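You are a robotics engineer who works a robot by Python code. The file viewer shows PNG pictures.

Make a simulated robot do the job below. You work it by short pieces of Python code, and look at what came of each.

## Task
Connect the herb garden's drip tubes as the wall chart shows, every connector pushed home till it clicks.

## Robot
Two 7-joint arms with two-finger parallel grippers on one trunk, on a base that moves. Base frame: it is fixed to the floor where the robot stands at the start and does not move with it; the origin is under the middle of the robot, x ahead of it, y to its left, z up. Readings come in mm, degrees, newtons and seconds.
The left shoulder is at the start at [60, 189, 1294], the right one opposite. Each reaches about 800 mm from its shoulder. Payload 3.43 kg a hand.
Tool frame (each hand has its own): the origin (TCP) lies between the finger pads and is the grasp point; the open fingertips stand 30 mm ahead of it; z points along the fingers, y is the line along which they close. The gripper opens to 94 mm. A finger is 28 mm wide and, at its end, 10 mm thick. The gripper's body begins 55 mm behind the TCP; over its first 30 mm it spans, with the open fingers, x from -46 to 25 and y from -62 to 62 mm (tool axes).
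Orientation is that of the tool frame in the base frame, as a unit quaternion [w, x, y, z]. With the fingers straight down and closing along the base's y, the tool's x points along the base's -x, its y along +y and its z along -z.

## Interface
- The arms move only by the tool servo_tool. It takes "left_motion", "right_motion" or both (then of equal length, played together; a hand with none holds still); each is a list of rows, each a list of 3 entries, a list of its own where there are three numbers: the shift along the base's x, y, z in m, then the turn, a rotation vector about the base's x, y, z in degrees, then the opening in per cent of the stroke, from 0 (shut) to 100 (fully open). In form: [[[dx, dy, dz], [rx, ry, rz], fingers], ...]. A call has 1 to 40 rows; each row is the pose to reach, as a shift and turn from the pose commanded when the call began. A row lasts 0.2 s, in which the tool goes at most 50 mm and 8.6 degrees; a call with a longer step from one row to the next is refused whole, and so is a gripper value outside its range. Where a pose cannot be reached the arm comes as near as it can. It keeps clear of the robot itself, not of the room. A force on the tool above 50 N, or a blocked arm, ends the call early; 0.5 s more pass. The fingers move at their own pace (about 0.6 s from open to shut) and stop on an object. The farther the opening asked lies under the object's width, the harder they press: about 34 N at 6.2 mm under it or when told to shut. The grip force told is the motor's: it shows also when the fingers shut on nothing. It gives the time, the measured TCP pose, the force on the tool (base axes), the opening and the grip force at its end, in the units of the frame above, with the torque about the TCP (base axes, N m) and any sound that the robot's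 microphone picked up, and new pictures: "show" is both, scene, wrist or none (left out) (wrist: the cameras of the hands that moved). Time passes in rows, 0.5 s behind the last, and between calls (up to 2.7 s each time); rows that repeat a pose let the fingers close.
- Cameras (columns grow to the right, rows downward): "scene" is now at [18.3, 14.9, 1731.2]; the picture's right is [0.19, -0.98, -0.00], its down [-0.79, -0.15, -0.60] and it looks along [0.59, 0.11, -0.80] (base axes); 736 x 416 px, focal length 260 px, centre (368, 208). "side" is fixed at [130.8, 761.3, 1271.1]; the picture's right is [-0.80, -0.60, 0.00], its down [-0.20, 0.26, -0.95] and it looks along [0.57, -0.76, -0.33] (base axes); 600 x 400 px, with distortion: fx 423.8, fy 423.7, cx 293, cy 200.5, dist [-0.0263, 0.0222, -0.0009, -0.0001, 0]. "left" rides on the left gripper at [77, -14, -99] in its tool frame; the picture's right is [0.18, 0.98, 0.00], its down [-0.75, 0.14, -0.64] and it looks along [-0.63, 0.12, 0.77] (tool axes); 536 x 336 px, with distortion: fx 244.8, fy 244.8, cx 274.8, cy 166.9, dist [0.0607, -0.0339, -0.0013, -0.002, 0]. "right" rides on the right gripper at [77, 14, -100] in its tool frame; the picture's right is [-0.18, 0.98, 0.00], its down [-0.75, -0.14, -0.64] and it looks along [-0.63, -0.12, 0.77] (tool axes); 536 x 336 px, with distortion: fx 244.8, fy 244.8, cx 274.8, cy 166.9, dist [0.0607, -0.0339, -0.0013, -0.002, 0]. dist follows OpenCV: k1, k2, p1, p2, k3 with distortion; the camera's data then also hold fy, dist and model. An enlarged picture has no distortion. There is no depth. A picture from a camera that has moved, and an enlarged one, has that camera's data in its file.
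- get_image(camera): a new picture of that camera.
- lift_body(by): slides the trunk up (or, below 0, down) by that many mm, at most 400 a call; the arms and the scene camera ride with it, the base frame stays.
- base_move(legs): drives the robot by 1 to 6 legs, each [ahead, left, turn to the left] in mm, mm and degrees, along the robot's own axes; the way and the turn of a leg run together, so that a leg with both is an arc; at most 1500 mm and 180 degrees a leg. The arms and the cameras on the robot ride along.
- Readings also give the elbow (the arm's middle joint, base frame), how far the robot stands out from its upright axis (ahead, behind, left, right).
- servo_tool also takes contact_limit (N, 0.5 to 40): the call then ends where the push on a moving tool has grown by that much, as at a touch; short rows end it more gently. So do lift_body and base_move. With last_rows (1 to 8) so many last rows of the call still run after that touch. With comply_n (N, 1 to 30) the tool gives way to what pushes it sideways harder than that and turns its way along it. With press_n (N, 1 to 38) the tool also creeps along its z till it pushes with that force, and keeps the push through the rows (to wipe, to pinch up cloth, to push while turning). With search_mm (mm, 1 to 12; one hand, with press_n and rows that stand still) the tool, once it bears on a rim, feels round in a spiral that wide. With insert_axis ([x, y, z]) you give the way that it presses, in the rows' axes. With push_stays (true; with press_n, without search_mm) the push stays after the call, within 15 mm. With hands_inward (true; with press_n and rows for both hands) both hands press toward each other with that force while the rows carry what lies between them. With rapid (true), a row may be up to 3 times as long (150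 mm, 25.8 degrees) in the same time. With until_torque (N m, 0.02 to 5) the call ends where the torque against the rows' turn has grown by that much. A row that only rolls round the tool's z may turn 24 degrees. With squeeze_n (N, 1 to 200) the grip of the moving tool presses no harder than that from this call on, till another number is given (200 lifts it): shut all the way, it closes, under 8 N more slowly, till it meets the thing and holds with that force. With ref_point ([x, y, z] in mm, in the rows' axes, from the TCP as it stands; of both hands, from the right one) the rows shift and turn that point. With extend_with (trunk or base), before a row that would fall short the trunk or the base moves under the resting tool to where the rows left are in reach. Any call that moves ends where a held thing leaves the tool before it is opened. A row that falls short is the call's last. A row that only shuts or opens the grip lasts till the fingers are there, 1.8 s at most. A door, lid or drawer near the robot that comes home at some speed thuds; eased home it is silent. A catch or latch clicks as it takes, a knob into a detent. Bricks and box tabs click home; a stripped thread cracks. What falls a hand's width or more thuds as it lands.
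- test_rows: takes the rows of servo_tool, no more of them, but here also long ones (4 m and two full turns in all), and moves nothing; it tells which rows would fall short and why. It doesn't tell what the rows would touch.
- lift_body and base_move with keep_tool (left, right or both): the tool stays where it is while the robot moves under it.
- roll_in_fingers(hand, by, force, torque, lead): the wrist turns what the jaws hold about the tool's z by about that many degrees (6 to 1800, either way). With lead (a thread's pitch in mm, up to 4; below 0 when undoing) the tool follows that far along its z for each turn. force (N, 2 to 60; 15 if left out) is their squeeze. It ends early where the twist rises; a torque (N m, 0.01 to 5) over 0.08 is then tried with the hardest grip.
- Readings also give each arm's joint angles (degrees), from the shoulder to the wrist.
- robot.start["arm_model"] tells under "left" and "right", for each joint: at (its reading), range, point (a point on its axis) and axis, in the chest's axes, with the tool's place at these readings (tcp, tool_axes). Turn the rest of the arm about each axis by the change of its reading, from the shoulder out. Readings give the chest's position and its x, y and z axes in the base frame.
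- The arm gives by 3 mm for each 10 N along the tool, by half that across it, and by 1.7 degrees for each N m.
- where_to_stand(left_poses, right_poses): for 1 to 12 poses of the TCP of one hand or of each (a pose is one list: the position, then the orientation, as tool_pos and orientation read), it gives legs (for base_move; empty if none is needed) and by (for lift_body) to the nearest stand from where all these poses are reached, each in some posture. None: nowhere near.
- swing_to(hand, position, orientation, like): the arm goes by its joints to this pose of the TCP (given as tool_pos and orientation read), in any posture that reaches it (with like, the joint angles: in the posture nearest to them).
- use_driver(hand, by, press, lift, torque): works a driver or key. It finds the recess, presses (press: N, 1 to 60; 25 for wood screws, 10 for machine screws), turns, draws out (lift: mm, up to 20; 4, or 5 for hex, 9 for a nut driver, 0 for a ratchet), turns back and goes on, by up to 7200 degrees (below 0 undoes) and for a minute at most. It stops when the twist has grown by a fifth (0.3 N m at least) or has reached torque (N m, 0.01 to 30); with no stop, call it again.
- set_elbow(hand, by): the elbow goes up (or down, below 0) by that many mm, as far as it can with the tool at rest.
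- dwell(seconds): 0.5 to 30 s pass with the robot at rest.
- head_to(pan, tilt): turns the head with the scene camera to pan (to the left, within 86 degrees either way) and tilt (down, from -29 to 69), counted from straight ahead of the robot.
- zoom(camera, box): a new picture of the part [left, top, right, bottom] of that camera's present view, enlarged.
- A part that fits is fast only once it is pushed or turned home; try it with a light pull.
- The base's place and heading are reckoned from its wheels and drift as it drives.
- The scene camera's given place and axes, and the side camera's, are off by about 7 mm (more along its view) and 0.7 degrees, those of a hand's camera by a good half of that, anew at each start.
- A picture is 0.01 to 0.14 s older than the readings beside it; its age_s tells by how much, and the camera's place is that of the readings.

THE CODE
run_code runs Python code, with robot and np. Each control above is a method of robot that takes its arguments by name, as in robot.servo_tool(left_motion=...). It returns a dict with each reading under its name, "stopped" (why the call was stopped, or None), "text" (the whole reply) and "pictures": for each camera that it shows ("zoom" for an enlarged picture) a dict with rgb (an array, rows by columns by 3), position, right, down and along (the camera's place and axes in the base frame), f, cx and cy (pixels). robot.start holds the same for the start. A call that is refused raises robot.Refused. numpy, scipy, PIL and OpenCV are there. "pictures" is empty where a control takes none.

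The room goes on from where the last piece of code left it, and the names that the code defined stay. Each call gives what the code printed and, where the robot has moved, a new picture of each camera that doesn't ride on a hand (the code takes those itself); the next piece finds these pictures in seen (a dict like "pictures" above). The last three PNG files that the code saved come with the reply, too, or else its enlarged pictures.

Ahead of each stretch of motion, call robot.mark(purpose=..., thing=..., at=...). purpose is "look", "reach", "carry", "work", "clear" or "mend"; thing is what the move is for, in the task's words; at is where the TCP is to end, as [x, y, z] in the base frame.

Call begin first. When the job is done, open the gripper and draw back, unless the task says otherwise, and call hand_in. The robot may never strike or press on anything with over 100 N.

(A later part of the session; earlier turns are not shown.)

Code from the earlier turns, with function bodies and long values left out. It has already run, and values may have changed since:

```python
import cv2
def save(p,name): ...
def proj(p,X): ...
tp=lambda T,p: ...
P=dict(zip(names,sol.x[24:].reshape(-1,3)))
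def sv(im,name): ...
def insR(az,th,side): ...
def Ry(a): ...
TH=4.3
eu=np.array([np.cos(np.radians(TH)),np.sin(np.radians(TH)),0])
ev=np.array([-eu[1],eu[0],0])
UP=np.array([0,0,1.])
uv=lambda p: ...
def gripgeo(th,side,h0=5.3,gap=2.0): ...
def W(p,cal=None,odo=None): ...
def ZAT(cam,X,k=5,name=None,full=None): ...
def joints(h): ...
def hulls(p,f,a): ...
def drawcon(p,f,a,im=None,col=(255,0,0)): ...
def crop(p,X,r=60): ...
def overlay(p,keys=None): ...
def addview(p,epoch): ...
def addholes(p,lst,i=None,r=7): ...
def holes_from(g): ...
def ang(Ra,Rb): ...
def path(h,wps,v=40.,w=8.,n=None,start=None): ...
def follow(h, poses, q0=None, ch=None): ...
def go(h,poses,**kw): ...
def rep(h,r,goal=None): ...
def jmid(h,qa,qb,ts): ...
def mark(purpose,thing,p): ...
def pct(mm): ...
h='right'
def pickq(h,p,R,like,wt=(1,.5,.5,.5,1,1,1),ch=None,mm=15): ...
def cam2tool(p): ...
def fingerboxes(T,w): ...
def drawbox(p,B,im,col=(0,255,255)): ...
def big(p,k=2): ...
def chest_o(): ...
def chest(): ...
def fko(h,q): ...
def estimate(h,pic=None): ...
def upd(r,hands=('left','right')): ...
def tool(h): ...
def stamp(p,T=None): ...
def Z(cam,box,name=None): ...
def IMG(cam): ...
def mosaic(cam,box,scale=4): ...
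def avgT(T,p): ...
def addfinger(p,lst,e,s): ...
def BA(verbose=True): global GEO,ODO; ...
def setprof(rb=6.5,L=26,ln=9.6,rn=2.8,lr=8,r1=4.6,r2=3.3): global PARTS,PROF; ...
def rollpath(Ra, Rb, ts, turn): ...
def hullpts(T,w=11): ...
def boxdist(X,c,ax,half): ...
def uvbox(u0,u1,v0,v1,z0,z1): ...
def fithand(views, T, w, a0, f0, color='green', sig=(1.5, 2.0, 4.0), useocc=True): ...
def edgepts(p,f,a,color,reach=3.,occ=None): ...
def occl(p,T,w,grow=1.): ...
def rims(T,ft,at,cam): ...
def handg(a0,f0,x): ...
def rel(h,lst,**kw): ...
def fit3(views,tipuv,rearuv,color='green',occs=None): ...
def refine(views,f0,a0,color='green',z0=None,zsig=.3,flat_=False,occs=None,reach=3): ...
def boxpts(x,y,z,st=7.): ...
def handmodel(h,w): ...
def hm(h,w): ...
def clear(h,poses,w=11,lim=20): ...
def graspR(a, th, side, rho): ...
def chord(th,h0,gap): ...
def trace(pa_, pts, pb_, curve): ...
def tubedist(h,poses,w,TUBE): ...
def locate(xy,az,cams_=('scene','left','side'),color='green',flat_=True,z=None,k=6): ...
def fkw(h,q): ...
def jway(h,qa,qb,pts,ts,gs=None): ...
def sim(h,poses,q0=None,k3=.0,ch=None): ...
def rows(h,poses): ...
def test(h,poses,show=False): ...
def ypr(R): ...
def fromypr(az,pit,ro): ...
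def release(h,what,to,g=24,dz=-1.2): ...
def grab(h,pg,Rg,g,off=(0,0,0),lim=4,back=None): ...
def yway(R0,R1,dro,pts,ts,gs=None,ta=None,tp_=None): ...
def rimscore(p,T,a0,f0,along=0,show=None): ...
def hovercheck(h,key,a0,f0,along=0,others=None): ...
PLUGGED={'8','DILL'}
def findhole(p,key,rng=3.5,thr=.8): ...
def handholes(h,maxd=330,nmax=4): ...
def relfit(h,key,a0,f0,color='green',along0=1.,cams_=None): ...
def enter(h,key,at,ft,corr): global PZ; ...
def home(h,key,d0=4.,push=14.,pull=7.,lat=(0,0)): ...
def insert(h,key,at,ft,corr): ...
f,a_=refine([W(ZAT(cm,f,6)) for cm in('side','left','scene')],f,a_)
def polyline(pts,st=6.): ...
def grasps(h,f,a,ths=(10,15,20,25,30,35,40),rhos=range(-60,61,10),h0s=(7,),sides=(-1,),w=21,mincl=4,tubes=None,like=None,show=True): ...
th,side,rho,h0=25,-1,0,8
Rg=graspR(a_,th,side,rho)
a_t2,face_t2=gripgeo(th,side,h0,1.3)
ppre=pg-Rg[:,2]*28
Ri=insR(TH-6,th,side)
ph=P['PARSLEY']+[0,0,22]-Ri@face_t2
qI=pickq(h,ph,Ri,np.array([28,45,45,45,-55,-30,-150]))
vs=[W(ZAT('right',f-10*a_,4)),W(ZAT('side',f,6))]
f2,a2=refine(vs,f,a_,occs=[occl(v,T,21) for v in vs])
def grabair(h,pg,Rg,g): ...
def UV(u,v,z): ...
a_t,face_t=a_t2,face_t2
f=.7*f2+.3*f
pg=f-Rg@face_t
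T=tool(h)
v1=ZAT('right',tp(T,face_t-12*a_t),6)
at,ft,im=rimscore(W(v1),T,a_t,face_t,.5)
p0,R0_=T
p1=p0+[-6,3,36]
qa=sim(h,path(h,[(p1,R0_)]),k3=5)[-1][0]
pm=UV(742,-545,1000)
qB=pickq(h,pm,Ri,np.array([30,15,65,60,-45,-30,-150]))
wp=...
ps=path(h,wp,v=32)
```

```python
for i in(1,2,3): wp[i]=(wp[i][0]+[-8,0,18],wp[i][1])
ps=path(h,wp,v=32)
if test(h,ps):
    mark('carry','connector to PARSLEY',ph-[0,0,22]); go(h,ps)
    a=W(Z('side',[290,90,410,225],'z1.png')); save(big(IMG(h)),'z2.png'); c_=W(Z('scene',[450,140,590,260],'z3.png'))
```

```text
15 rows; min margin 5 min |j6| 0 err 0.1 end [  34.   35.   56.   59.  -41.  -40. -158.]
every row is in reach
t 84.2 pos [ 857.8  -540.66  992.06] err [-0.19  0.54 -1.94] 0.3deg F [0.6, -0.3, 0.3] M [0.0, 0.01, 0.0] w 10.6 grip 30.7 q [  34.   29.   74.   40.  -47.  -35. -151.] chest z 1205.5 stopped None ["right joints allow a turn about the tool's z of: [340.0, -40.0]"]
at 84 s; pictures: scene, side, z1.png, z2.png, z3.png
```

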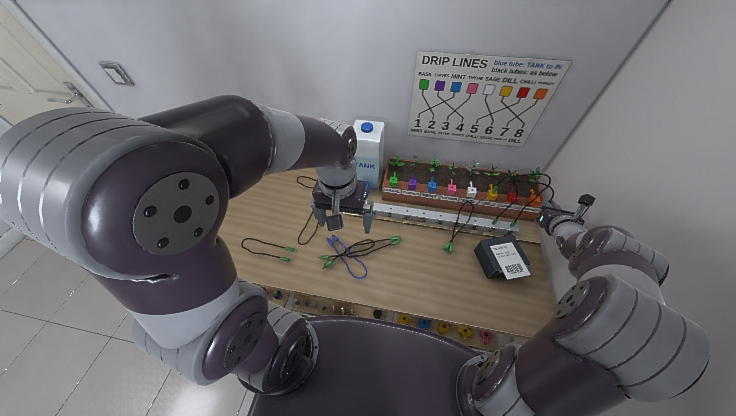

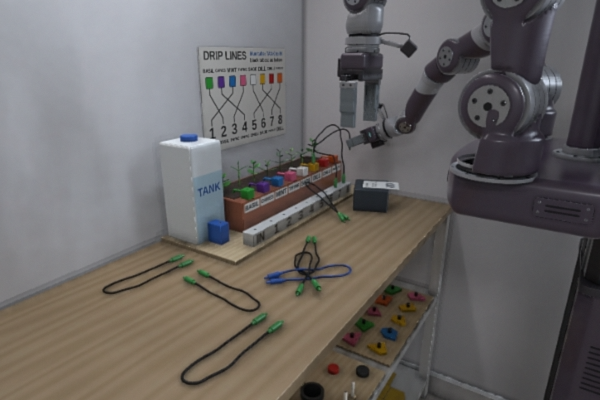

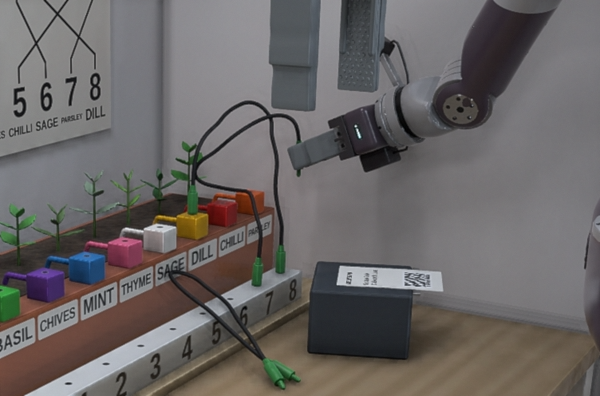

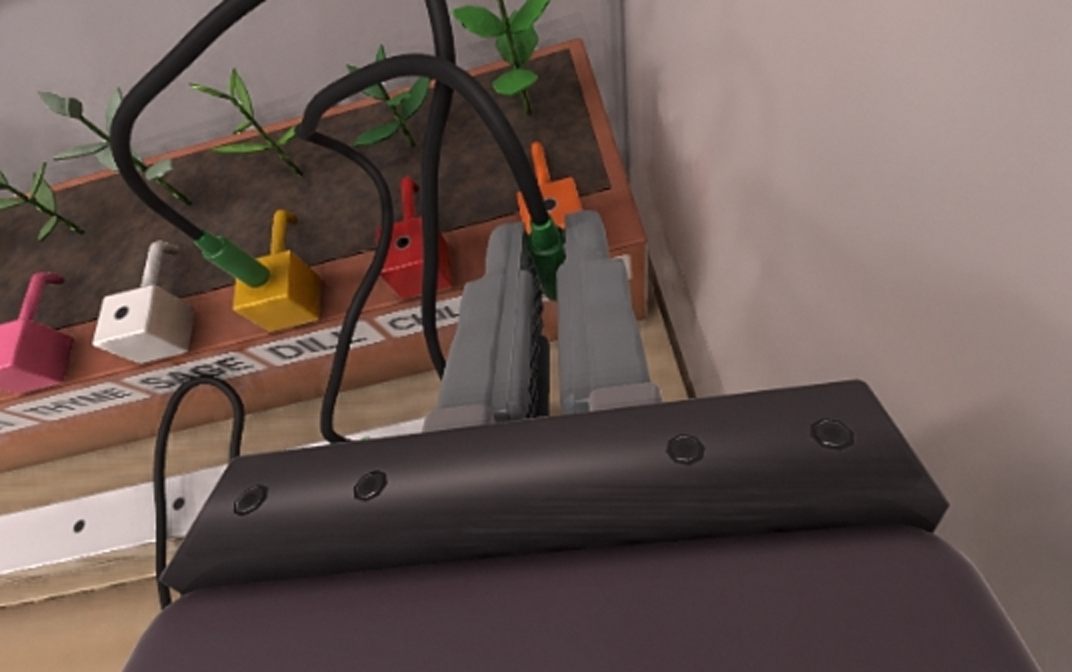

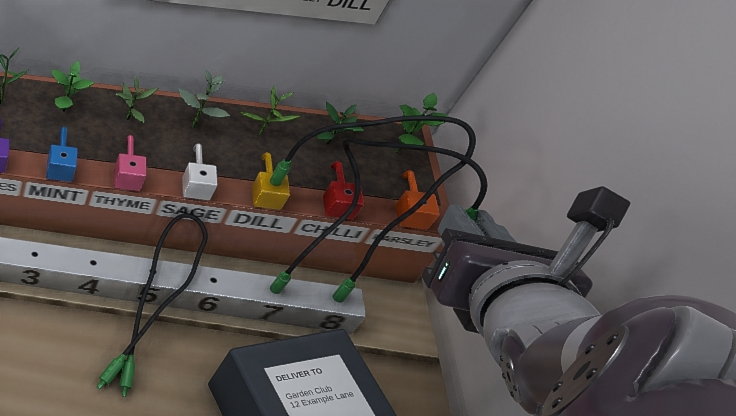

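```python
at,ft=handg(a_t,face_t,[.5,1.5,-3])[::-1]
def insRa(az,at):
    return insR(az,np.degrees(np.arctan2(at[2],abs(at[0]))),int(np.sign(at[0])))
Ri=insRa(TH-8,at); ph=P['PARSLEY']+[0,0,21]-Ri@ft
ps=path(h,[(ph+[-14,0,8],Ri,0,20),(ph,Ri,0,12)]); print(clear(h,ps))
if test(h,ps):
    go(h,ps); at,ft,corr=relfit(h,'PARSLEY',a_t,face_t); a=W(Z('side',[290,90,410,225],'z2.png')); save(big(IMG(h)),'z3.png')
```

```text
{'body/rwall': 12.3}
6 rows; min margin 14 min |j6| 34 err 0.0 end [  29.   51.   49.   43.  -36.  -34. -158.]
every row is in reach
t 85.9 pos [ 924.56 -539.23  973.89] err [ 1.48 -0.89  0.34] 0.4deg F [-0.8, 0.4, 0.1] M [-0.01, 0.03, -0.04] w 10.6 grip 30.2 q [  29.   48.   62.   27.  -41.  -30. -151.] chest z 1205.5 stopped None ["right joints allow a turn about the tool's z of: [330.0, -30.0]"]
rim fit [[204.7, 1.9, -5.5], [199.5, 2.1, -5.0], [198.2, 1.9, -5.0]]
holes [('CHILLI', [-1.9, -1.4]), ('SAGE', [-2.9, -2.1])] views [('side', True, 69), ('scene', True, 0)]
tool corr [-0.5  -0.94 -1.12] [-0.09  0.03  0.19] along 1.4 | tip-hole [ 0.41 -1.72  9.04] axis [-0.05  0.   -1.  ]
at 89 s; pictures: scene, side, z1.png, z2.png, z3.png
```

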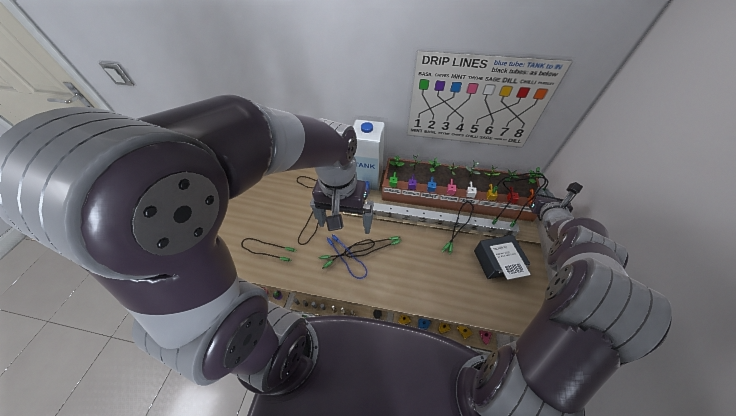

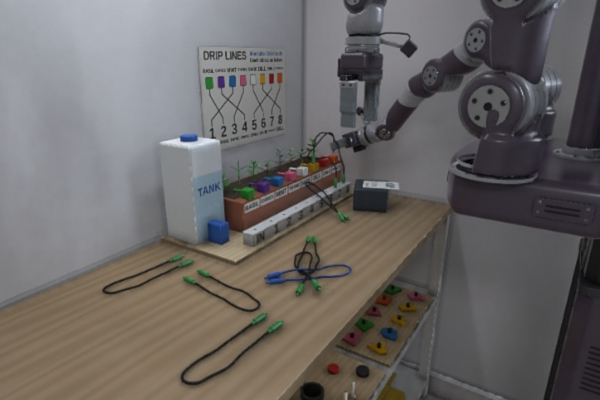

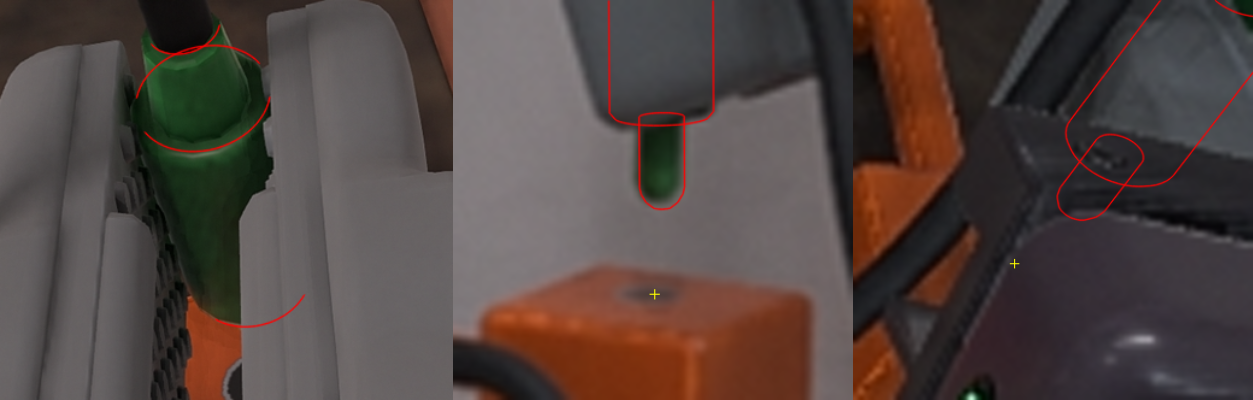

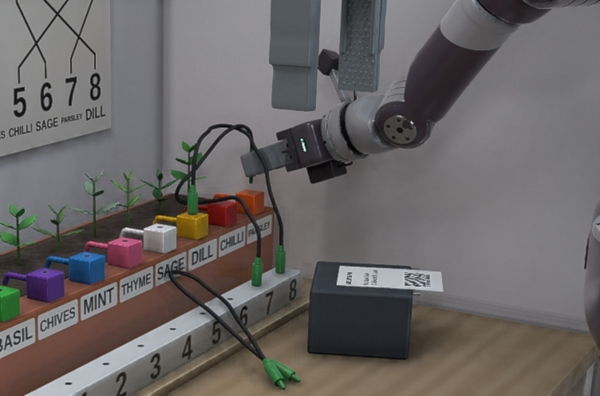

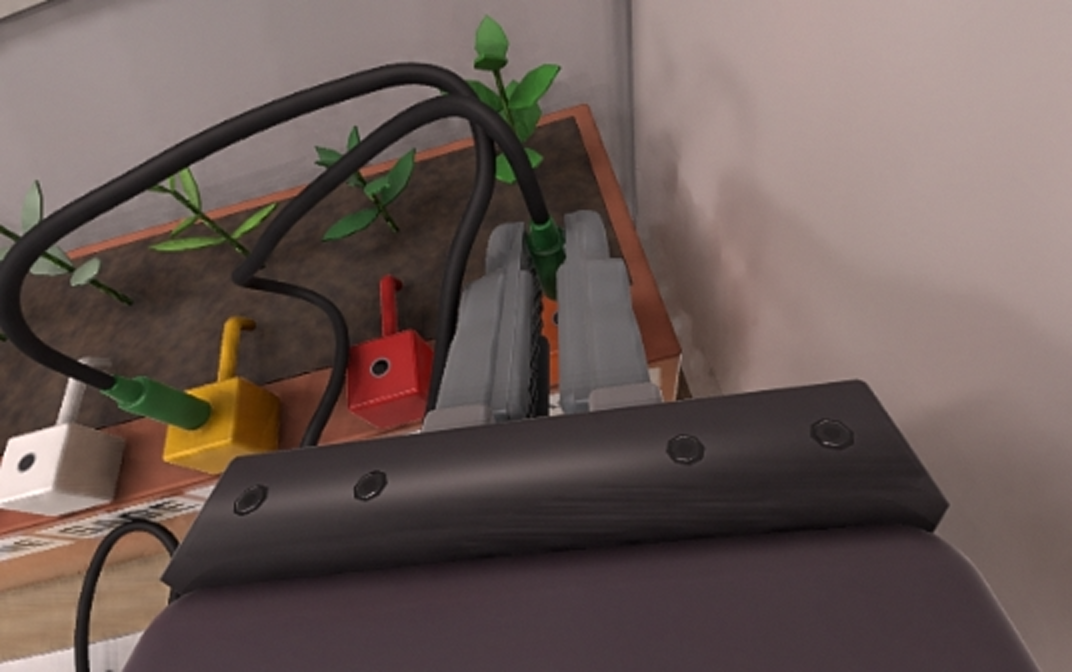

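```python
home.__defaults__=(4.,14.,7.6,(0,0))
print(insert(h,'PARSLEY',at,ft,corr+[.2,.2,0]))
```

```text
t 90.8 pos [ 921.15 -537.22  961.06] err [-1.13  0.29  1.43] 0.6deg F [-0.7, 1.0, 0.0] M [0.05, -0.05, 0.06] w 10.6 grip 30.6 q [  29.   51.   63.   24.  -37.  -34. -155.] chest z 1205.5 stopped None ["right joints allow a turn about the tool's z of: [340.0, -30.0]"]
depth 2.6
t 93.0 pos [ 920.8  -536.69  956.04]  F [2.6, 1.6, 1.6] M [0.09, -0.13, 0.05] w 10.6 grip 30.7 q [  29.   52.   63.   23.  -38.  -34. -155.] chest z 1205.4 stopped None ["right joints allow a turn about the tool's z of: [340.0, -30.0]"]
depth 7.6 mean F [2.79, 1.97, 1.69]
False
at 93 s; pictures: scene, side, z1.png
```

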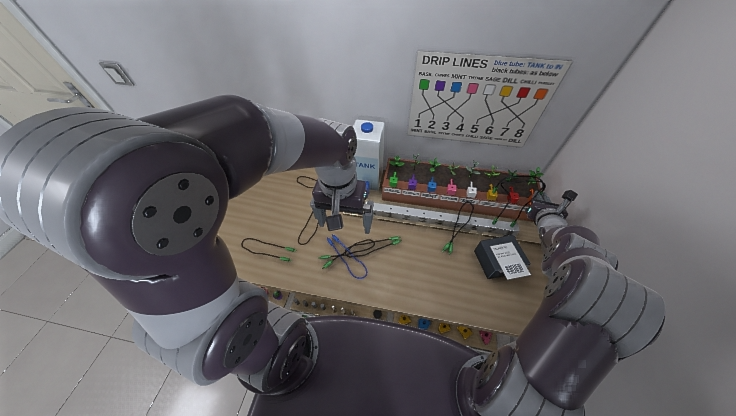

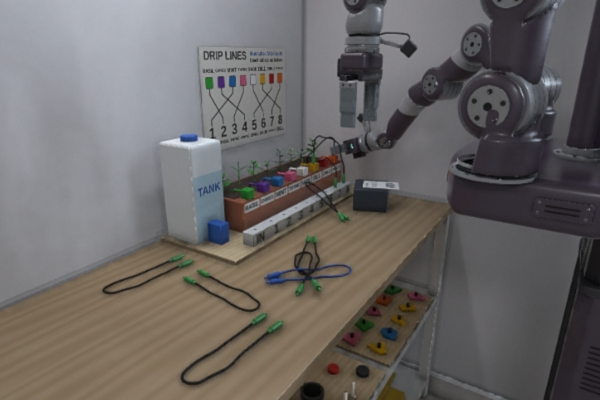

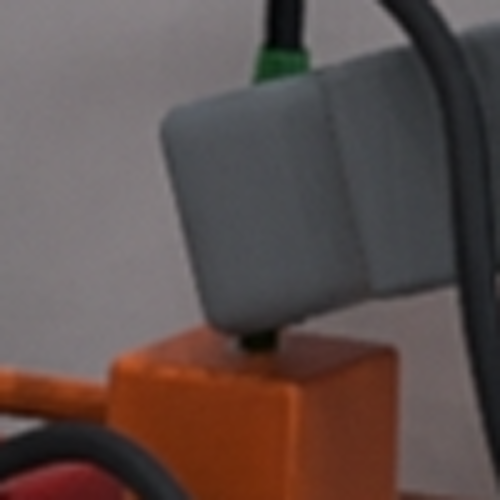

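```python
T=tool(h); v1=W(ZAT(h,tp(T,face_t-12*a_t),6)); at2,ft2,im=rimscore(v1,T,a_t,face_t,1.4)
v=W(ZAT('side',P['PARSLEY']+[0,0,15],6)); b2=big(crop(v,P['PARSLEY']+[0,0,16],42),10); im2=drawcon(b2,tp(T,ft2),T[1]@at2)
for B in fingerboxes(T,10.6)[::2]: drawbox(b2,B,im2)
cv2.drawMarker(im2,tuple(np.round(proj(b2,P['PARSLEY'])).astype(int)),(255,255,0),0,9)
sv(im,'z1.png'); sv(np.hstack([im2,b2['rgb']]),'z2.png'); print('face',tp(T,ft2)-P['PARSLEY'],'corner',tp(T,[-14,0,30])-P['PARSLEY'],T[1]@at2)
```

```text
rim fit [[219.9, 1.8, -4.5], [215.5, 1.9, -4.0], [214.8, 1.9, -4.5]]
face [-0.97  1.68  4.02] corner [-5.44  1.95  6.21] [ 0.03 -0.   -1.  ]
at 93 s; pictures: z1.png, z2.png
```

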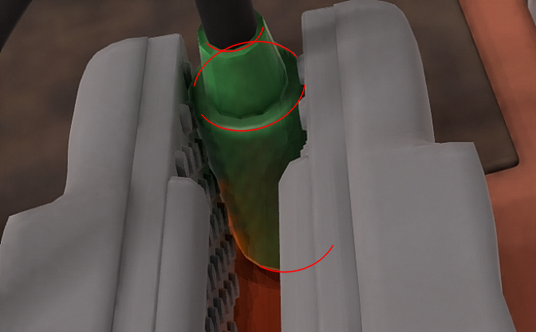

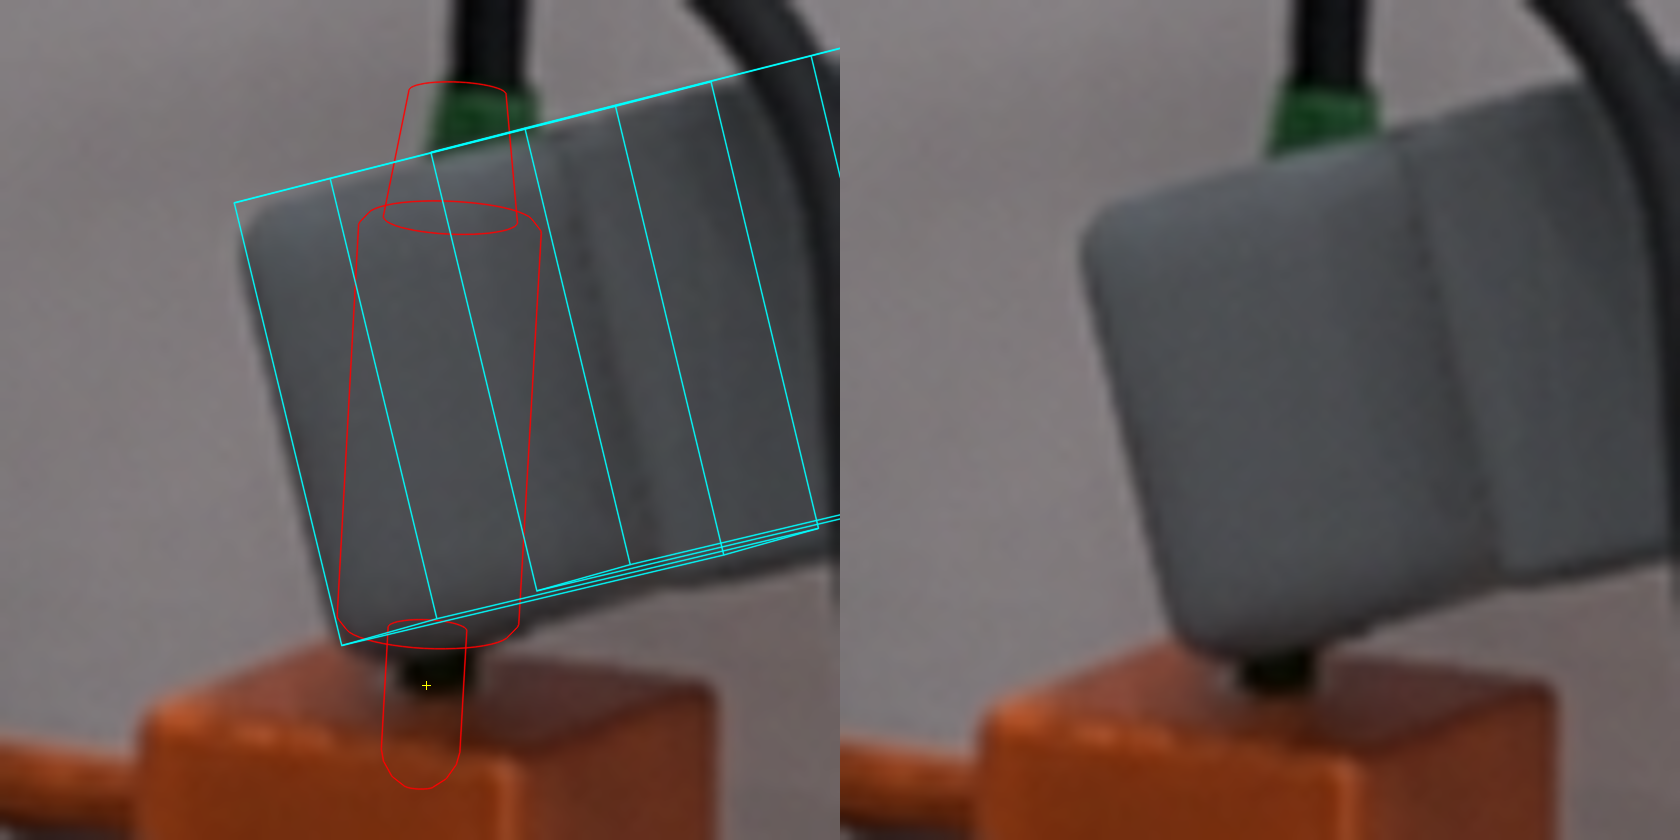

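```python
mark('work','push connector into PARSLEY',tool(h)[0]-[0,0,3])
L=[.7,.45]
r=rel(h,[([*L,-z],0) for z in(1.5,3.5,5.5,7,8.2,9,9,9)],contact_limit=24); print('depth %.1f'%(PZ[2]-tool(h)[0][2]),r.get(h+'_mean force'))
v=W(ZAT('side',P['PARSLEY']+[0,0,15],6)); sv(big(crop(v,P['PARSLEY']+[0,0,16],42),10)['rgb'],'z1.png')
```

```text
t 94.8 pos [ 921.82 -536.9   951.49]  F [-1.7, 2.0, 8.5] M [0.04, -0.16, 0.06] w 10.6 grip 30.3 q [  29.   54.   62.   22.  -37.  -34. -155.] chest z 1206.4 stopped None ["right joints allow a turn about the tool's z of: [340.0, -20.0]", 'heard: snap']
depth 12.1 [-0.9, 0.98, 9.44]
at 95 s; pictures: scene, side, z1.png
```

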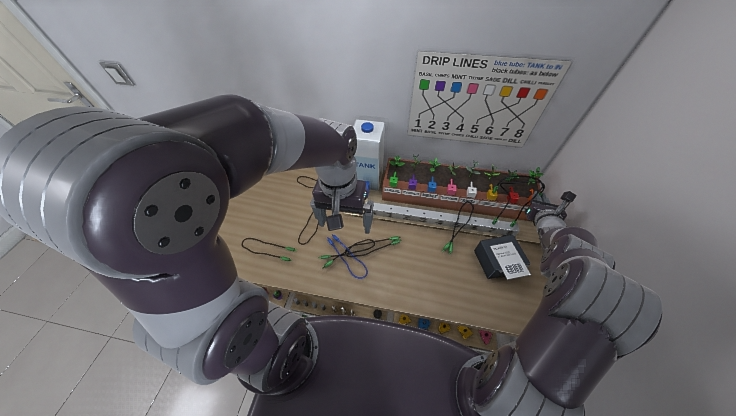

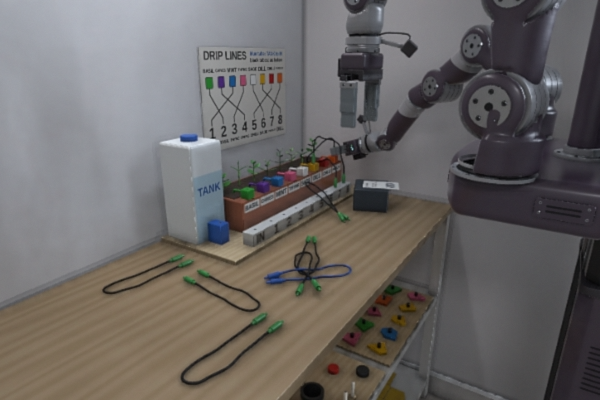

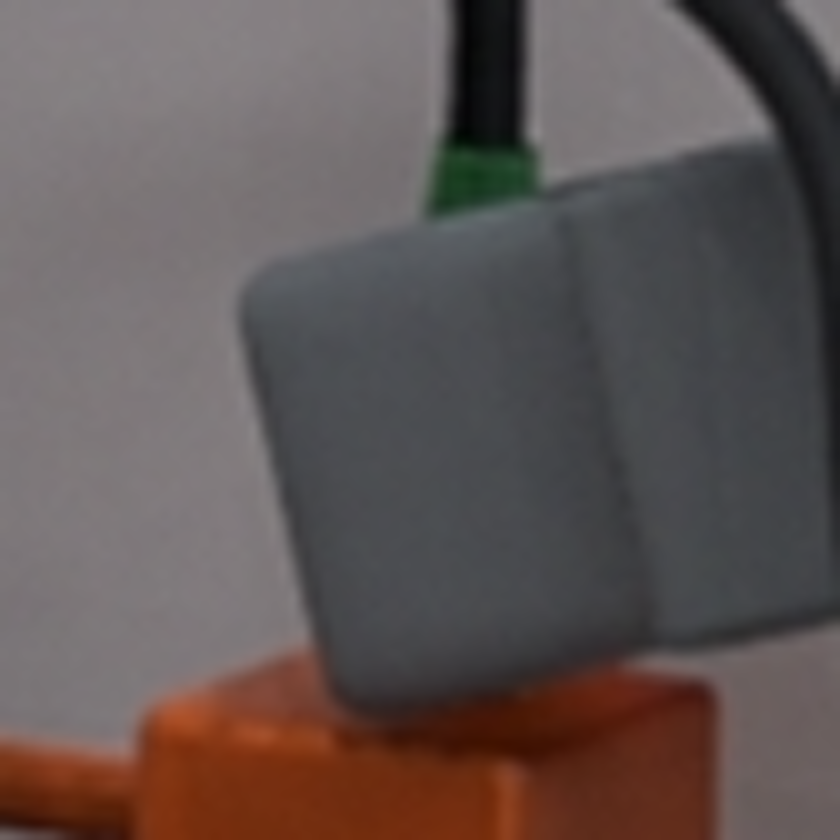

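```python
PLUGGED.add('PARSLEY')
mark('work','light pull on connector in PARSLEY',tool(h)[0])
r=rel(h,[([0,0,3],0),([0,0,5.7],0),([0,0,5.7],0),([0,0,5.7],0)]); print('depth %.1f'%(PZ[2]-tool(h)[0][2]),r.get(h+'_mean force'))
X=[755,-282,815]; a=W(ZAT('side',X,6,'z1.png')); b=W(ZAT('left',X,6,'z2.png')); c_=W(ZAT('scene',X,6,'z3.png'))
```

```text
t 96.3 pos [ 921.31 -536.74  952.63]  F [1.0, 0.5, -2.4] M [0.03, 0.07, 0.03] w 10.6 grip 29.9 q [  29.   53.   63.   23.  -37.  -34. -155.] chest z 1205.9 stopped None ["right joints allow a turn about the tool's z of: [340.0, -30.0]"]
depth 11.0 [1.38, 0.46, -0.45]
at 96 s; pictures: scene, side, z1.png, z2.png, z3.png
```

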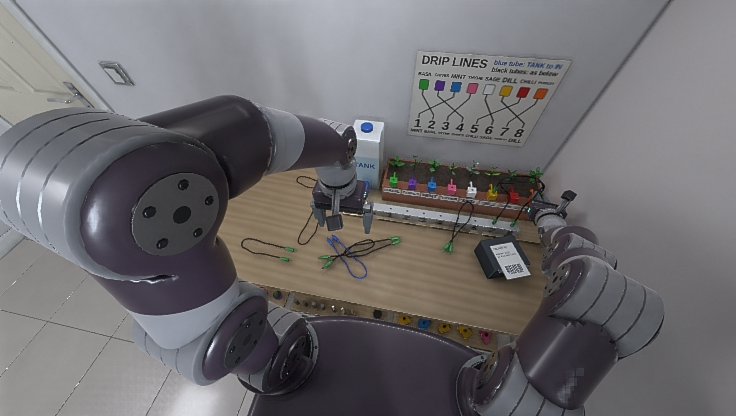

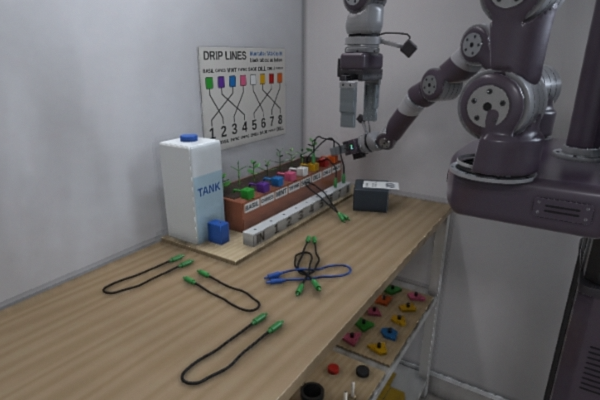

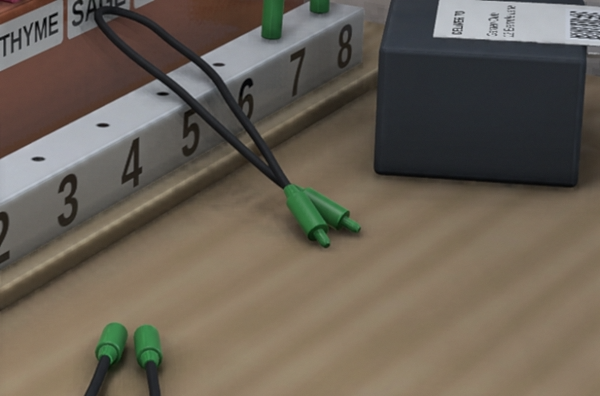

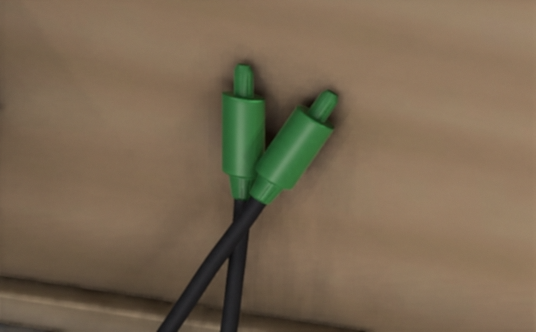

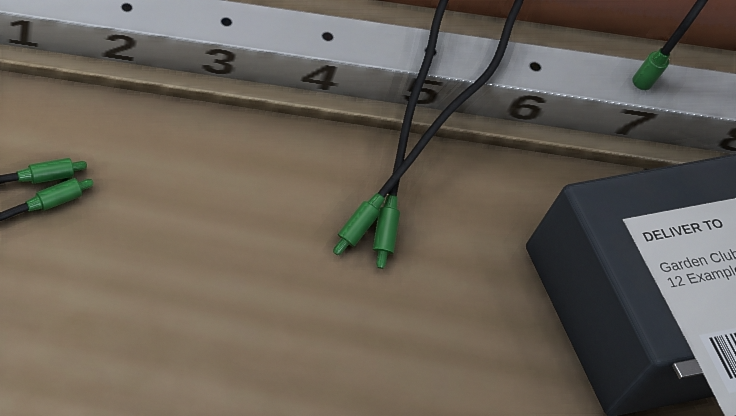

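```python
def conmask(p,f,a,grow=.8):
    m=np.zeros(p['rgb'].shape[:2],np.uint8)
    for hh in hulls(p,f,a): cv2.fillConvexPoly(m,np.round(hh).astype(np.int32),1)
    px=p['f']/((f-p['position'])@p['along']); k=int(grow*px)*2+1; return cv2.dilate(m,np.ones((k,k),np.uint8))
fa,aa=fit3([a,b,c_],[(327,246),(334,92),(336,254)],[(289,186),(259,202),(381,196)])
fb,ab=fit3([a,b,c_],[(359,230),(244,64),(381,268)],[None,(240,199),(392,195)])
fa,aa=refine([a,b,c_],fa,aa,occs=[conmask(v,fb,ab) for v in(a,b,c_)])
fb,ab=refine([a,b,c_],fb,ab,occs=[conmask(v,fa,aa) for v in(a,b,c_)])
def concap(f,a,tube=40):
    s=np.r_[np.arange(8,0,-2.),np.arange(-3,-24,-2.),np.arange(-27,-34-tube,-2.5)]; r=np.where(s>0,2.5,np.where(s>-26,5.7,np.where(s>-34,4,2.7)))
    return f+s[:,None]*a,r
def fingclear(p,R,w,caps):
    m=1e9
    for C,r in caps:
        X=(C-p)@R
        for s in(1,-1): m=min(m,(boxdist(X,np.array([0,s*(w/2+5),0.]),np.eye(3),np.array([14,5,30.])-1.5)-1.5-r).min())
    return m
for th in(10,20,30,40):
  for rho in(0,15,30,45,60):
    for h0 in(4,5.5):
        R=graspR(aa,th,-1,rho); at_,fc=gripgeo(th,-1,h0,2); p=fa-R@fc; cl=clear(h,[(p,R)],17,8)
        if min(list(cl.values())+[9])>0: print(th,rho,h0,'ypr',ypr(R).round(),'other %.1f'%min(fingclear(p-R[:,2]*d,R,17,[concap(fb,ab)]) for d in(0,5,10)),cl)
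```

```text
len 44.43749783531058 [0.5, 0.9, 0.7] [0.4, 0.6, 0.6]
len 44.19018611863313 [0.4, 0.8, 0.5] [0.5, 0.5]
face [ 738.64 -270.85  804.41] axis [-0.8   0.46 -0.39] az 150.3 el -22.7 shifts [[0.1, 0.4], [-0.3, 0.7], [-0.1, 0.1]] n [120, 120, 120] err 0.07
face [ 736.98 -292.63  804.44] axis [-0.96  0.01 -0.29] az 179.7 el -16.9 shifts [[0.1, 0.4], [-0.1, 0.8], [-0.1, 0.1]] n [120, 120, 120] err 0.06
10 0 4 ypr [-30.  77. 180.] other -4.6 {'tip/table': 6.3}
10 0 5.5 ypr [-30.  77. 180.] other -6.1 {'tip/table': 4.9}
10 15 4 ypr [-81.  71. 133.] other -2.0 {'tip/table': 1.8}
10 15 5.5 ypr [-81.  71. 133.] other -3.3 {'tip/table': 0.5}
20 0 4 ypr [-30.  87. 180.] other -4.6 {}
20 0 5.5 ypr [-30.  87. 180.] other -6.0 {}
20 15 4 ypr [-112.   76.  104.] other -1.9 {'tip/table': 6.0}
20 15 5.5 ypr [-112.   76.  104.] other -3.3 {'tip/table': 4.7}
20 30 4 ypr [-120.   62.  101.] other 0.7 {'tip/table': 1.4}
20 30 5.5 ypr [-120.   62.  101.] other -0.6 {'tip/table': 0.2}
30 0 4 ypr [150.  83.   0.] other -4.5 {}
30 0 5.5 ypr [150.  83.   0.] other -6.0 {}
30 15 4 ypr [-151.   75.   65.] other -1.9 {'tip/table': 6.9}
30 15 5.5 ypr [-151.   75.   65.] other -3.3 {'tip/table': 5.5}
30 30 4 ypr [-141.   62.   82.] other 0.8 {'tip/table': 3.1}
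30 30 5.5 ypr [-141.   62.   82.] other -0.6 {'tip/table': 1.9}
40 0 4 ypr [150.  73.   0.] other -4.6 {}
40 0 5.5 ypr [150.  73.   0.] other -6.0 {}
40 15 4 ypr [-177.   69.   41.] other -1.7 {'tip/table': 5.8}
40 15 5.5 ypr [-177.   69.   41.] other -3.2 {'tip/table': 4.4}
40 30 4 ypr [-161.   59.   65.] other 1.0 {'tip/table': 2.0, 'body/manifold': 7.9}
40 30 5.5 ypr [-161.   59.   65.] other -0.5 {'tip/table': 0.8, 'body/manifold': 6.7}
at 96 s; pictures: fit.png
```

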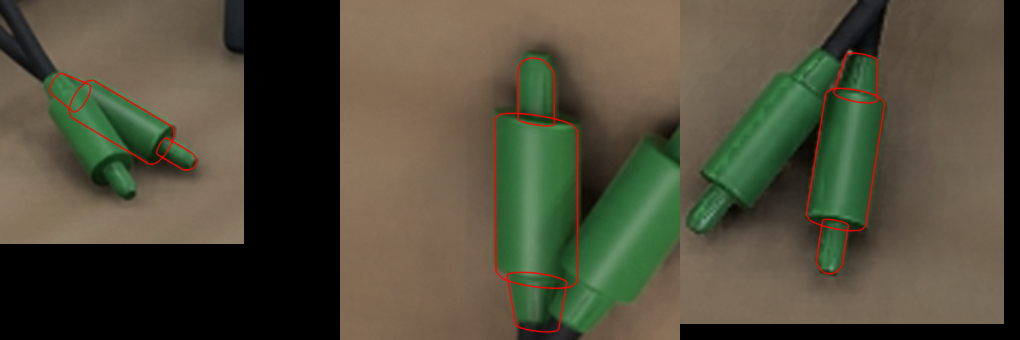

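```python
th,side,rho,h0=20,-1,22,5.
Rg=graspR(aa,th,side,rho); a_t2,face_t2=gripgeo(th,side,h0,1.5); pg=fa-Rg@face_t2; ppre=pg-Rg[:,2]*28
print(ypr(Rg),clear(h,[(pg,Rg)],17,10),fingclear(pg,Rg,17,[concap(fb,ab)]))
p0,R0_=tool(h); p1=p0-R0_[:,2]*30+[0,0,6]; p2=UV(770,-592,1005)
qa=sim(h,path(h,[(p1,R0_),(p2,R0_)]),k3=5)[-1][0]; qB=pickq(h,ppre-Rg[:,2]*35,Rg,np.array([0,55,30,75,-25,40,-115])); print(qa,qB)
def jwp(h,qa,qb,ts,off=None,g=None):
    out=[]
    for i,t in enumerate(ts):
        p,R=fkw(h,qa+(qb-qa)*t); out.append((p+(0 if off is None else np.array(off[i],float)),R,None if g is None else pct(g)))
    return out
wp=[(p1,R0_,pct(20),22),(p2,R0_)]+jwp(h,qa,qB,(.25,.5,.75),[(-30,0,0),(-45,0,5),(-30,0,10)],19)+[(ppre-Rg[:,2]*35,Rg),(ppre,Rg,pct(17),18)]
print([uv(w[0]) for w in wp]); ps=path(h,wp); test(h,ps,True); print(clear(h,ps,20))
for az in(-35,-45,-55):
    R=insR(TH+az,th,side); p=P['6']-R@face_t2; print(az,clear(h,[(p,R)]),pickq(h,p,R,np.array([0,45,50,50,-110,45,-40])))
```

```text
[-116.29   69.35  101.48] {'tip/table': 2.8} -1.579296291149662
[  35.46   22.35   72.06   60.47  -35.3   -48.73 -164.76] [ -12.71   66.58    9.34   63.58  -17.95   56.33 -113.1 ]
[array([ 850.49, -600.39,  968.71]), array([ 770., -592., 1005.]), array([ 782.1 , -537.56,  949.55]), array([ 775.6 , -465.72,  914.25]), array([ 766.38, -385.61,  900.53]), array([ 744.17, -304.9 ,  896.91]), array([ 737.89, -315.53,  864.16])]
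18 rows; min margin 0 min |j6| 0 err 3.3 end [ -12.   69.   11.   62.  -19.   53. -113.]
[  29.   50.   62.   28.  -36.  -35. -156.]
[  32.   33.   69.   46.  -34.  -43. -162.]
[  34.   22.   70.   62.  -35.  -44. -162.]
[  26.   28.   61.   67.  -29.  -29. -157.]
[  17.   31.   56.   68.  -15.  -11. -158.]
[   7.   36.   49.   66.  -42.    9. -118.]
[  -2.   49.   29.   70.  -25.   29. -120.]
[ -12.   61.   17.   62.  -19.   53. -114.]
[ -12.   68.   12.   62.  -19.   54. -112.]
every row is in reach
{'tip/printer': 16.2, 'tip/blocks': 6.6, 'body/rwall': 15.2}
-35 {'tip/manifold': 1.6, 'body/printer': 10.3, 'body/manifold': 9.9} [  -8.41   53.06   87.49    7.95 -121.94   49.6   -28.15]
-45 {'tip/manifold': 1.6, 'body/manifold': 9.9} [ -12.05   59.84   79.49    4.67 -105.04   54.78  -37.16]
-55 {'tip/manifold': 1.6, 'body/manifold': 9.9} [-14.42  66.81  56.56  23.63 -95.85  62.2  -35.21]
at 96 s; pictures: scene, side
```

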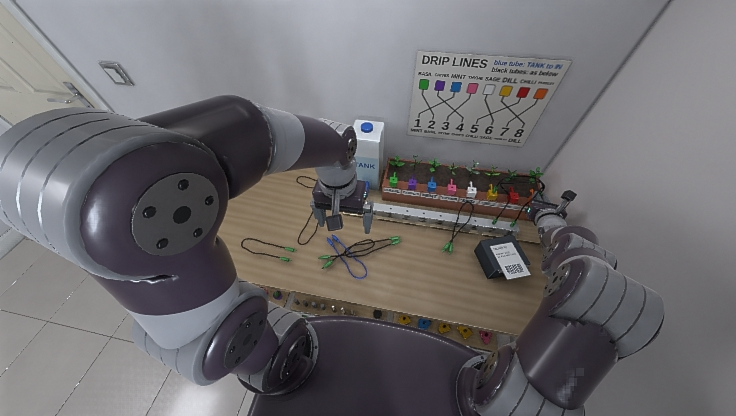

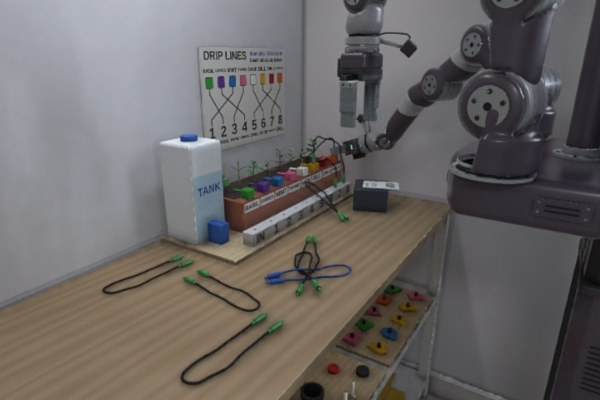

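```python
th,side,rho,h0=22,-1,10,6.5
Rg=graspR(aa,th,side,rho); a_t2,face_t2=gripgeo(th,side,h0,1.5); pg=fa-Rg@face_t2
hz=aa*[1,1,0]; hz/=np.linalg.norm(hz); ppre=pg-Rg[:,2]*24+hz*14
print(ypr(Rg),clear(h,[(pg,Rg)],17,10),fingclear(pg,Rg,17,[concap(fb,ab)]))
qB=pickq(h,ppre+[0,0,35],Rg,np.array([0,55,30,75,-15,40,-130])); print(qa,qB)
wp=[(p1,R0_,pct(20),22),(p2,R0_)]+jwp(h,qa,qB,(.25,.5,.75),[(-35,0,12),(-50,0,22),(-35,0,20)],19)+[(ppre+[0,0,35],Rg),(ppre,Rg,pct(17),18)]
print([uv(w[0]) for w in wp]); ps=path(h,wp); test(h,ps,True); print(clear(h,ps,20))
Ri=insR(TH-35,th,side); ph=P['6']-Ri@face_t2; qI=pickq(h,ph,Ri,np.array([0,45,50,50,-110,45,-40])); print(qI,clear(h,[(ph,Ri)]))
ps2=path(h,[(pg,Rg),(pg+[0,0,50],Rg)]+jwp(h,qB,qI,(.3,.6),[(0,0,60),(0,0,70)])+[(ph+[0,0,50],Ri),(ph,Ri)],start=(ppre,Rg))
test(h,ps+ps2,True)
```

```text
[-117.23   80.73   96.25] {'tip/table': 6.0} -5.04630873805881
[  35.46   22.35   72.06   60.47  -35.3   -48.73 -164.76] [  -8.14   49.21   28.51   69.28  -11.24   39.5  -124.96]
[array([ 850.49, -600.39,  968.71]), array([ 770., -592., 1005.]), array([ 763.02, -537.82,  968.05]), array([ 748.32, -469.52,  940.41]), array([ 736.38, -394.07,  917.51]), array([ 720.54, -318.14,  897.15]), array([ 720.54, -318.14,  862.15])]
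17 rows; min margin 8 min |j6| 0 err 5.5 end [  -8.   56.   26.   68.  -12.   37. -124.]
[  29.   50.   62.   28.  -36.  -35. -156.]
[  32.   33.   69.   46.  -34.  -43. -162.]
[  34.   21.   71.   63.  -35.  -44. -162.]
[  26.   22.   63.   72.  -28.  -30. -157.]
[  17.   23.   57.   77.  -17.  -14. -155.]
[   8.   34.   38.   86.  -18.    0. -141.]
[  -4.   39.   38.   74.  -18.   25. -126.]
[  -8.   51.   28.   69.  -11.   39. -125.]
[  -8.   56.   26.   68.  -12.   37. -124.]
every row is in reach
{'tip/blocks': 6.6, 'body/rwall': 15.2}
[  -7.99   51.15   86.93   10.41 -121.13   47.66  -28.84] {'tip/manifold': 1.6, 'body/printer': 10.4, 'body/manifold': 10.9}
31 rows; min margin 0 min |j6| 0 err 5.5 end [  -8.   56.   57.   51. -131.   55.  -13.]
[  29.   50.   62.   28.  -36.  -35. -156.]
[  32.   33.   69.   46.  -34.  -43. -162.]
[  34.   21.   71.   63.  -35.  -44. -162.]
[  26.   22.   63.   72.  -28.  -30. -157.]
[  17.   23.   57.   77.  -17.  -14. -155.]
[   8.   34.   38.   86.  -18.    0. -141.]
[  -4.   39.   38.   74.  -18.   25. -126.]
[  -8.   51.   28.   69.  -11.   39. -125.]
[  -8.   56.   26.   68.  -12.   37. -124.]
[  -7.   58.   23.   68.  -12.   38. -126.]
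[  -8.   49.   24.   74.  -29.   39. -109.]
[ -8.  47.  29.  75. -55.  40. -85.]
[ -8.  47.  36.  71. -82.  43. -60.]
[  -8.   45.   46.   68. -108.   46.  -35.]
[  -8.   46.   55.   62. -129.   55.  -15.]
[  -8.   56.   57.   51. -131.   55.  -13.]
every row is in reach
at 96 s; pictures: scene, side
```

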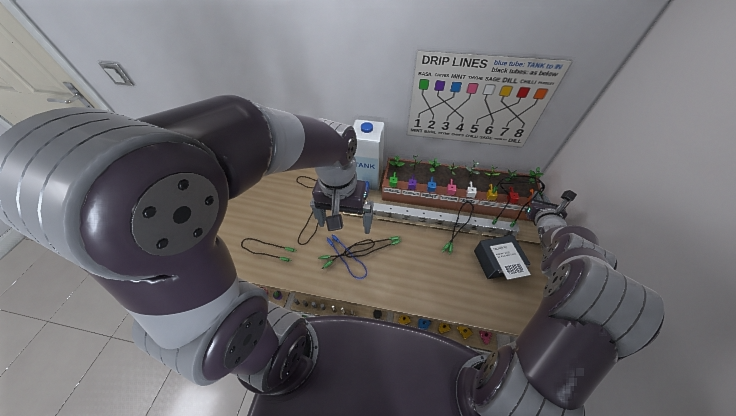

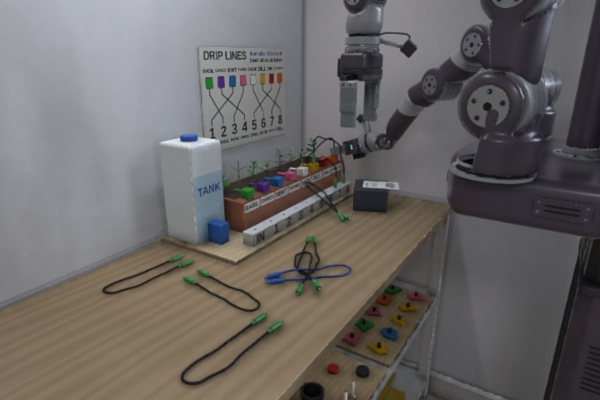

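```python
th,side,rho,h0=22,-1,15,5.5
Rg=graspR(aa,th,side,rho); a_t,face_t=gripgeo(th,side,h0,1.8); pg=fa-Rg@face_t; ppre=pg-Rg[:,2]*20+hz*16
qB=pickq(h,ppre+[0,0,35],Rg,np.array([0,55,30,75,-15,40,-130]))
wp=[(p1,R0_,pct(20),22),(p2,R0_)]+jwp(h,qa,qB,(.25,.5,.75),[(-35,0,12),(-50,0,22),(-35,0,20)],19)+[(ppre+[0,0,35],Rg),(ppre,Rg,pct(17),18)]
if test(h,path(h,wp,v=36)):
    release(h,'connector in PARSLEY',p2,g=20,dz=-1)
    mark('reach','connector of the third black tube',pg); go(h,path(h,wp,v=36))
    T=tool(h); vs=[W(ZAT(cm,fa-10*aa,k)) for cm,k in(('right',4),('side',6),('left',6))]
    f2,a2=refine(vs,fa,aa,occs=[occl(v,T,17)|conmask(v,fb,ab) for v in vs]); print(f2-fa); _=Z('side',[290,100,410,235],'z2.png')
```

```text
18 rows; min margin 8 min |j6| 6 err 0.1 end [ -10.   59.   26.   62.  -15.   43. -119.]
every row is in reach
t 97.3 pos [ 921.44 -536.    953.63]  F [-1.4, 0.0, 0.4] M [-0.01, -0.01, -0.04] w 20.1 grip 0.1 q [  29.   52.   63.   23.  -37.  -34. -155.] chest z 1205.4 stopped None ["right joints allow a turn about the tool's z of: [340.0, -20.0]"]
t 102.0 pos [ 742.82 -261.52  856.71] err [ 0.25 -2.16 -1.72] 0.5deg F [0.1, -0.7, -0.1] M [0.01, -0.01, -0.01] w 17.5 grip 0.0 q [ -10.   56.   35.   54.  -15.   46. -119.] chest z 1205.9 stopped None ["right joints allow a turn about the tool's z of: [290.0, -50.0]"]
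face [ 737.71 -270.05  805.36] axis [-0.8   0.45 -0.39] az 150.6 el -23.0 shifts [[-0.1, 0.1], [0.4, -0.2], [-0.0, 0.1]] n [109, 120, 120] err 0.06
[-0.93  0.8   0.95]
at 102 s; pictures: scene, side, fit.png, z2.png
```

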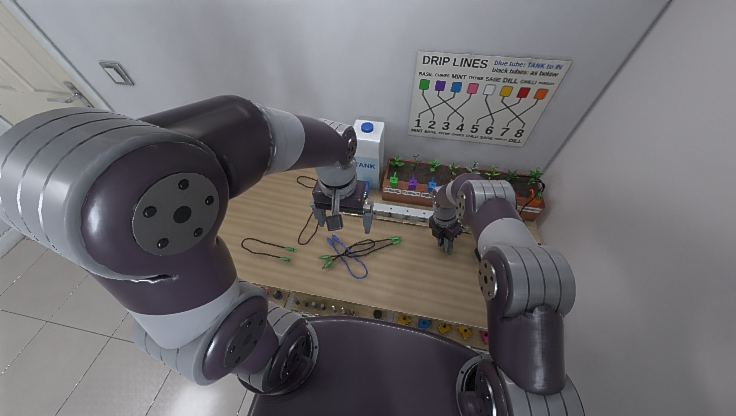

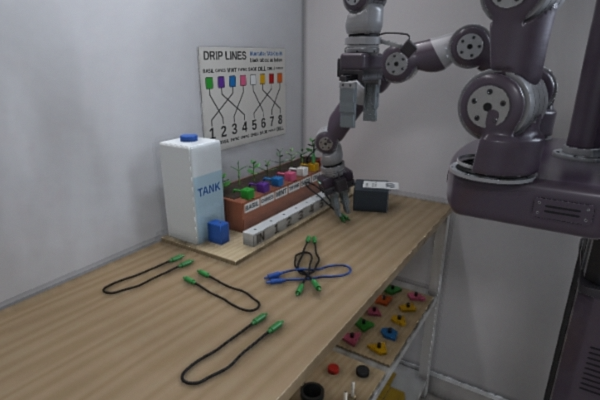

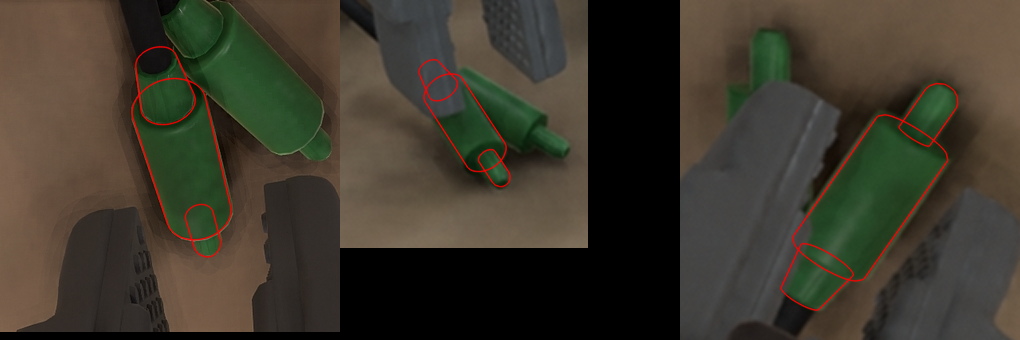

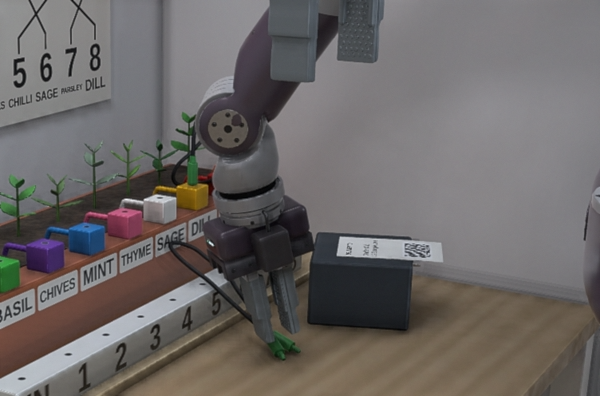

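```python
f=.6*f2+.4*fa; pg=f-Rg@face_t; g=pct(17)
ps=path(h,[(pg+hz*13-Rg[:,2]*5,Rg,g),(pg+hz*6-Rg[:,2]*1,Rg,g),(pg,Rg,g)],v=4.9,n=9)
go(h,ps,contact_limit=4)
T=tool(h); vs=[W(ZAT(cm,f-10*aa,k)) for cm,k in(('right',5),('side',6),('left',6))]
f3,a3=refine(vs,f,aa,occs=[occl(v,T,17) for v in vs],reach=2.5); d=T[1].T@(f3-T[0])-face_t; print('in tool',d,'along',d@a_t,T[1].T@a3,a_t)
```

```text
t 104.1 pos [ 753.82 -270.64  840.91] err [0.28 0.33 1.33] 0.1deg F [0.3, -0.3, 1.5] M [-0.02, 0.0, -0.02] w 17.6 grip 0.1 q [  -8.   60.   34.   51.  -14.   46. -121.] chest z 1205.9 stopped None ["right joints allow a turn about the tool's z of: [290.0, -50.0]"]
face [ 737.76 -271.1   804.64] axis [-0.83  0.47 -0.3 ] az 150.6 el -17.5 shifts [[0.1, 0.0], [0.5, 0.8], [-0.3, -0.2]] n [106, 117, 120] err 0.11
in tool [0.04 0.86 1.9 ] along 0.6741322309422566 [-0.96  0.03  0.29] [-0.93  0.    0.37]
at 104 s; pictures: scene, side, fit.png
```

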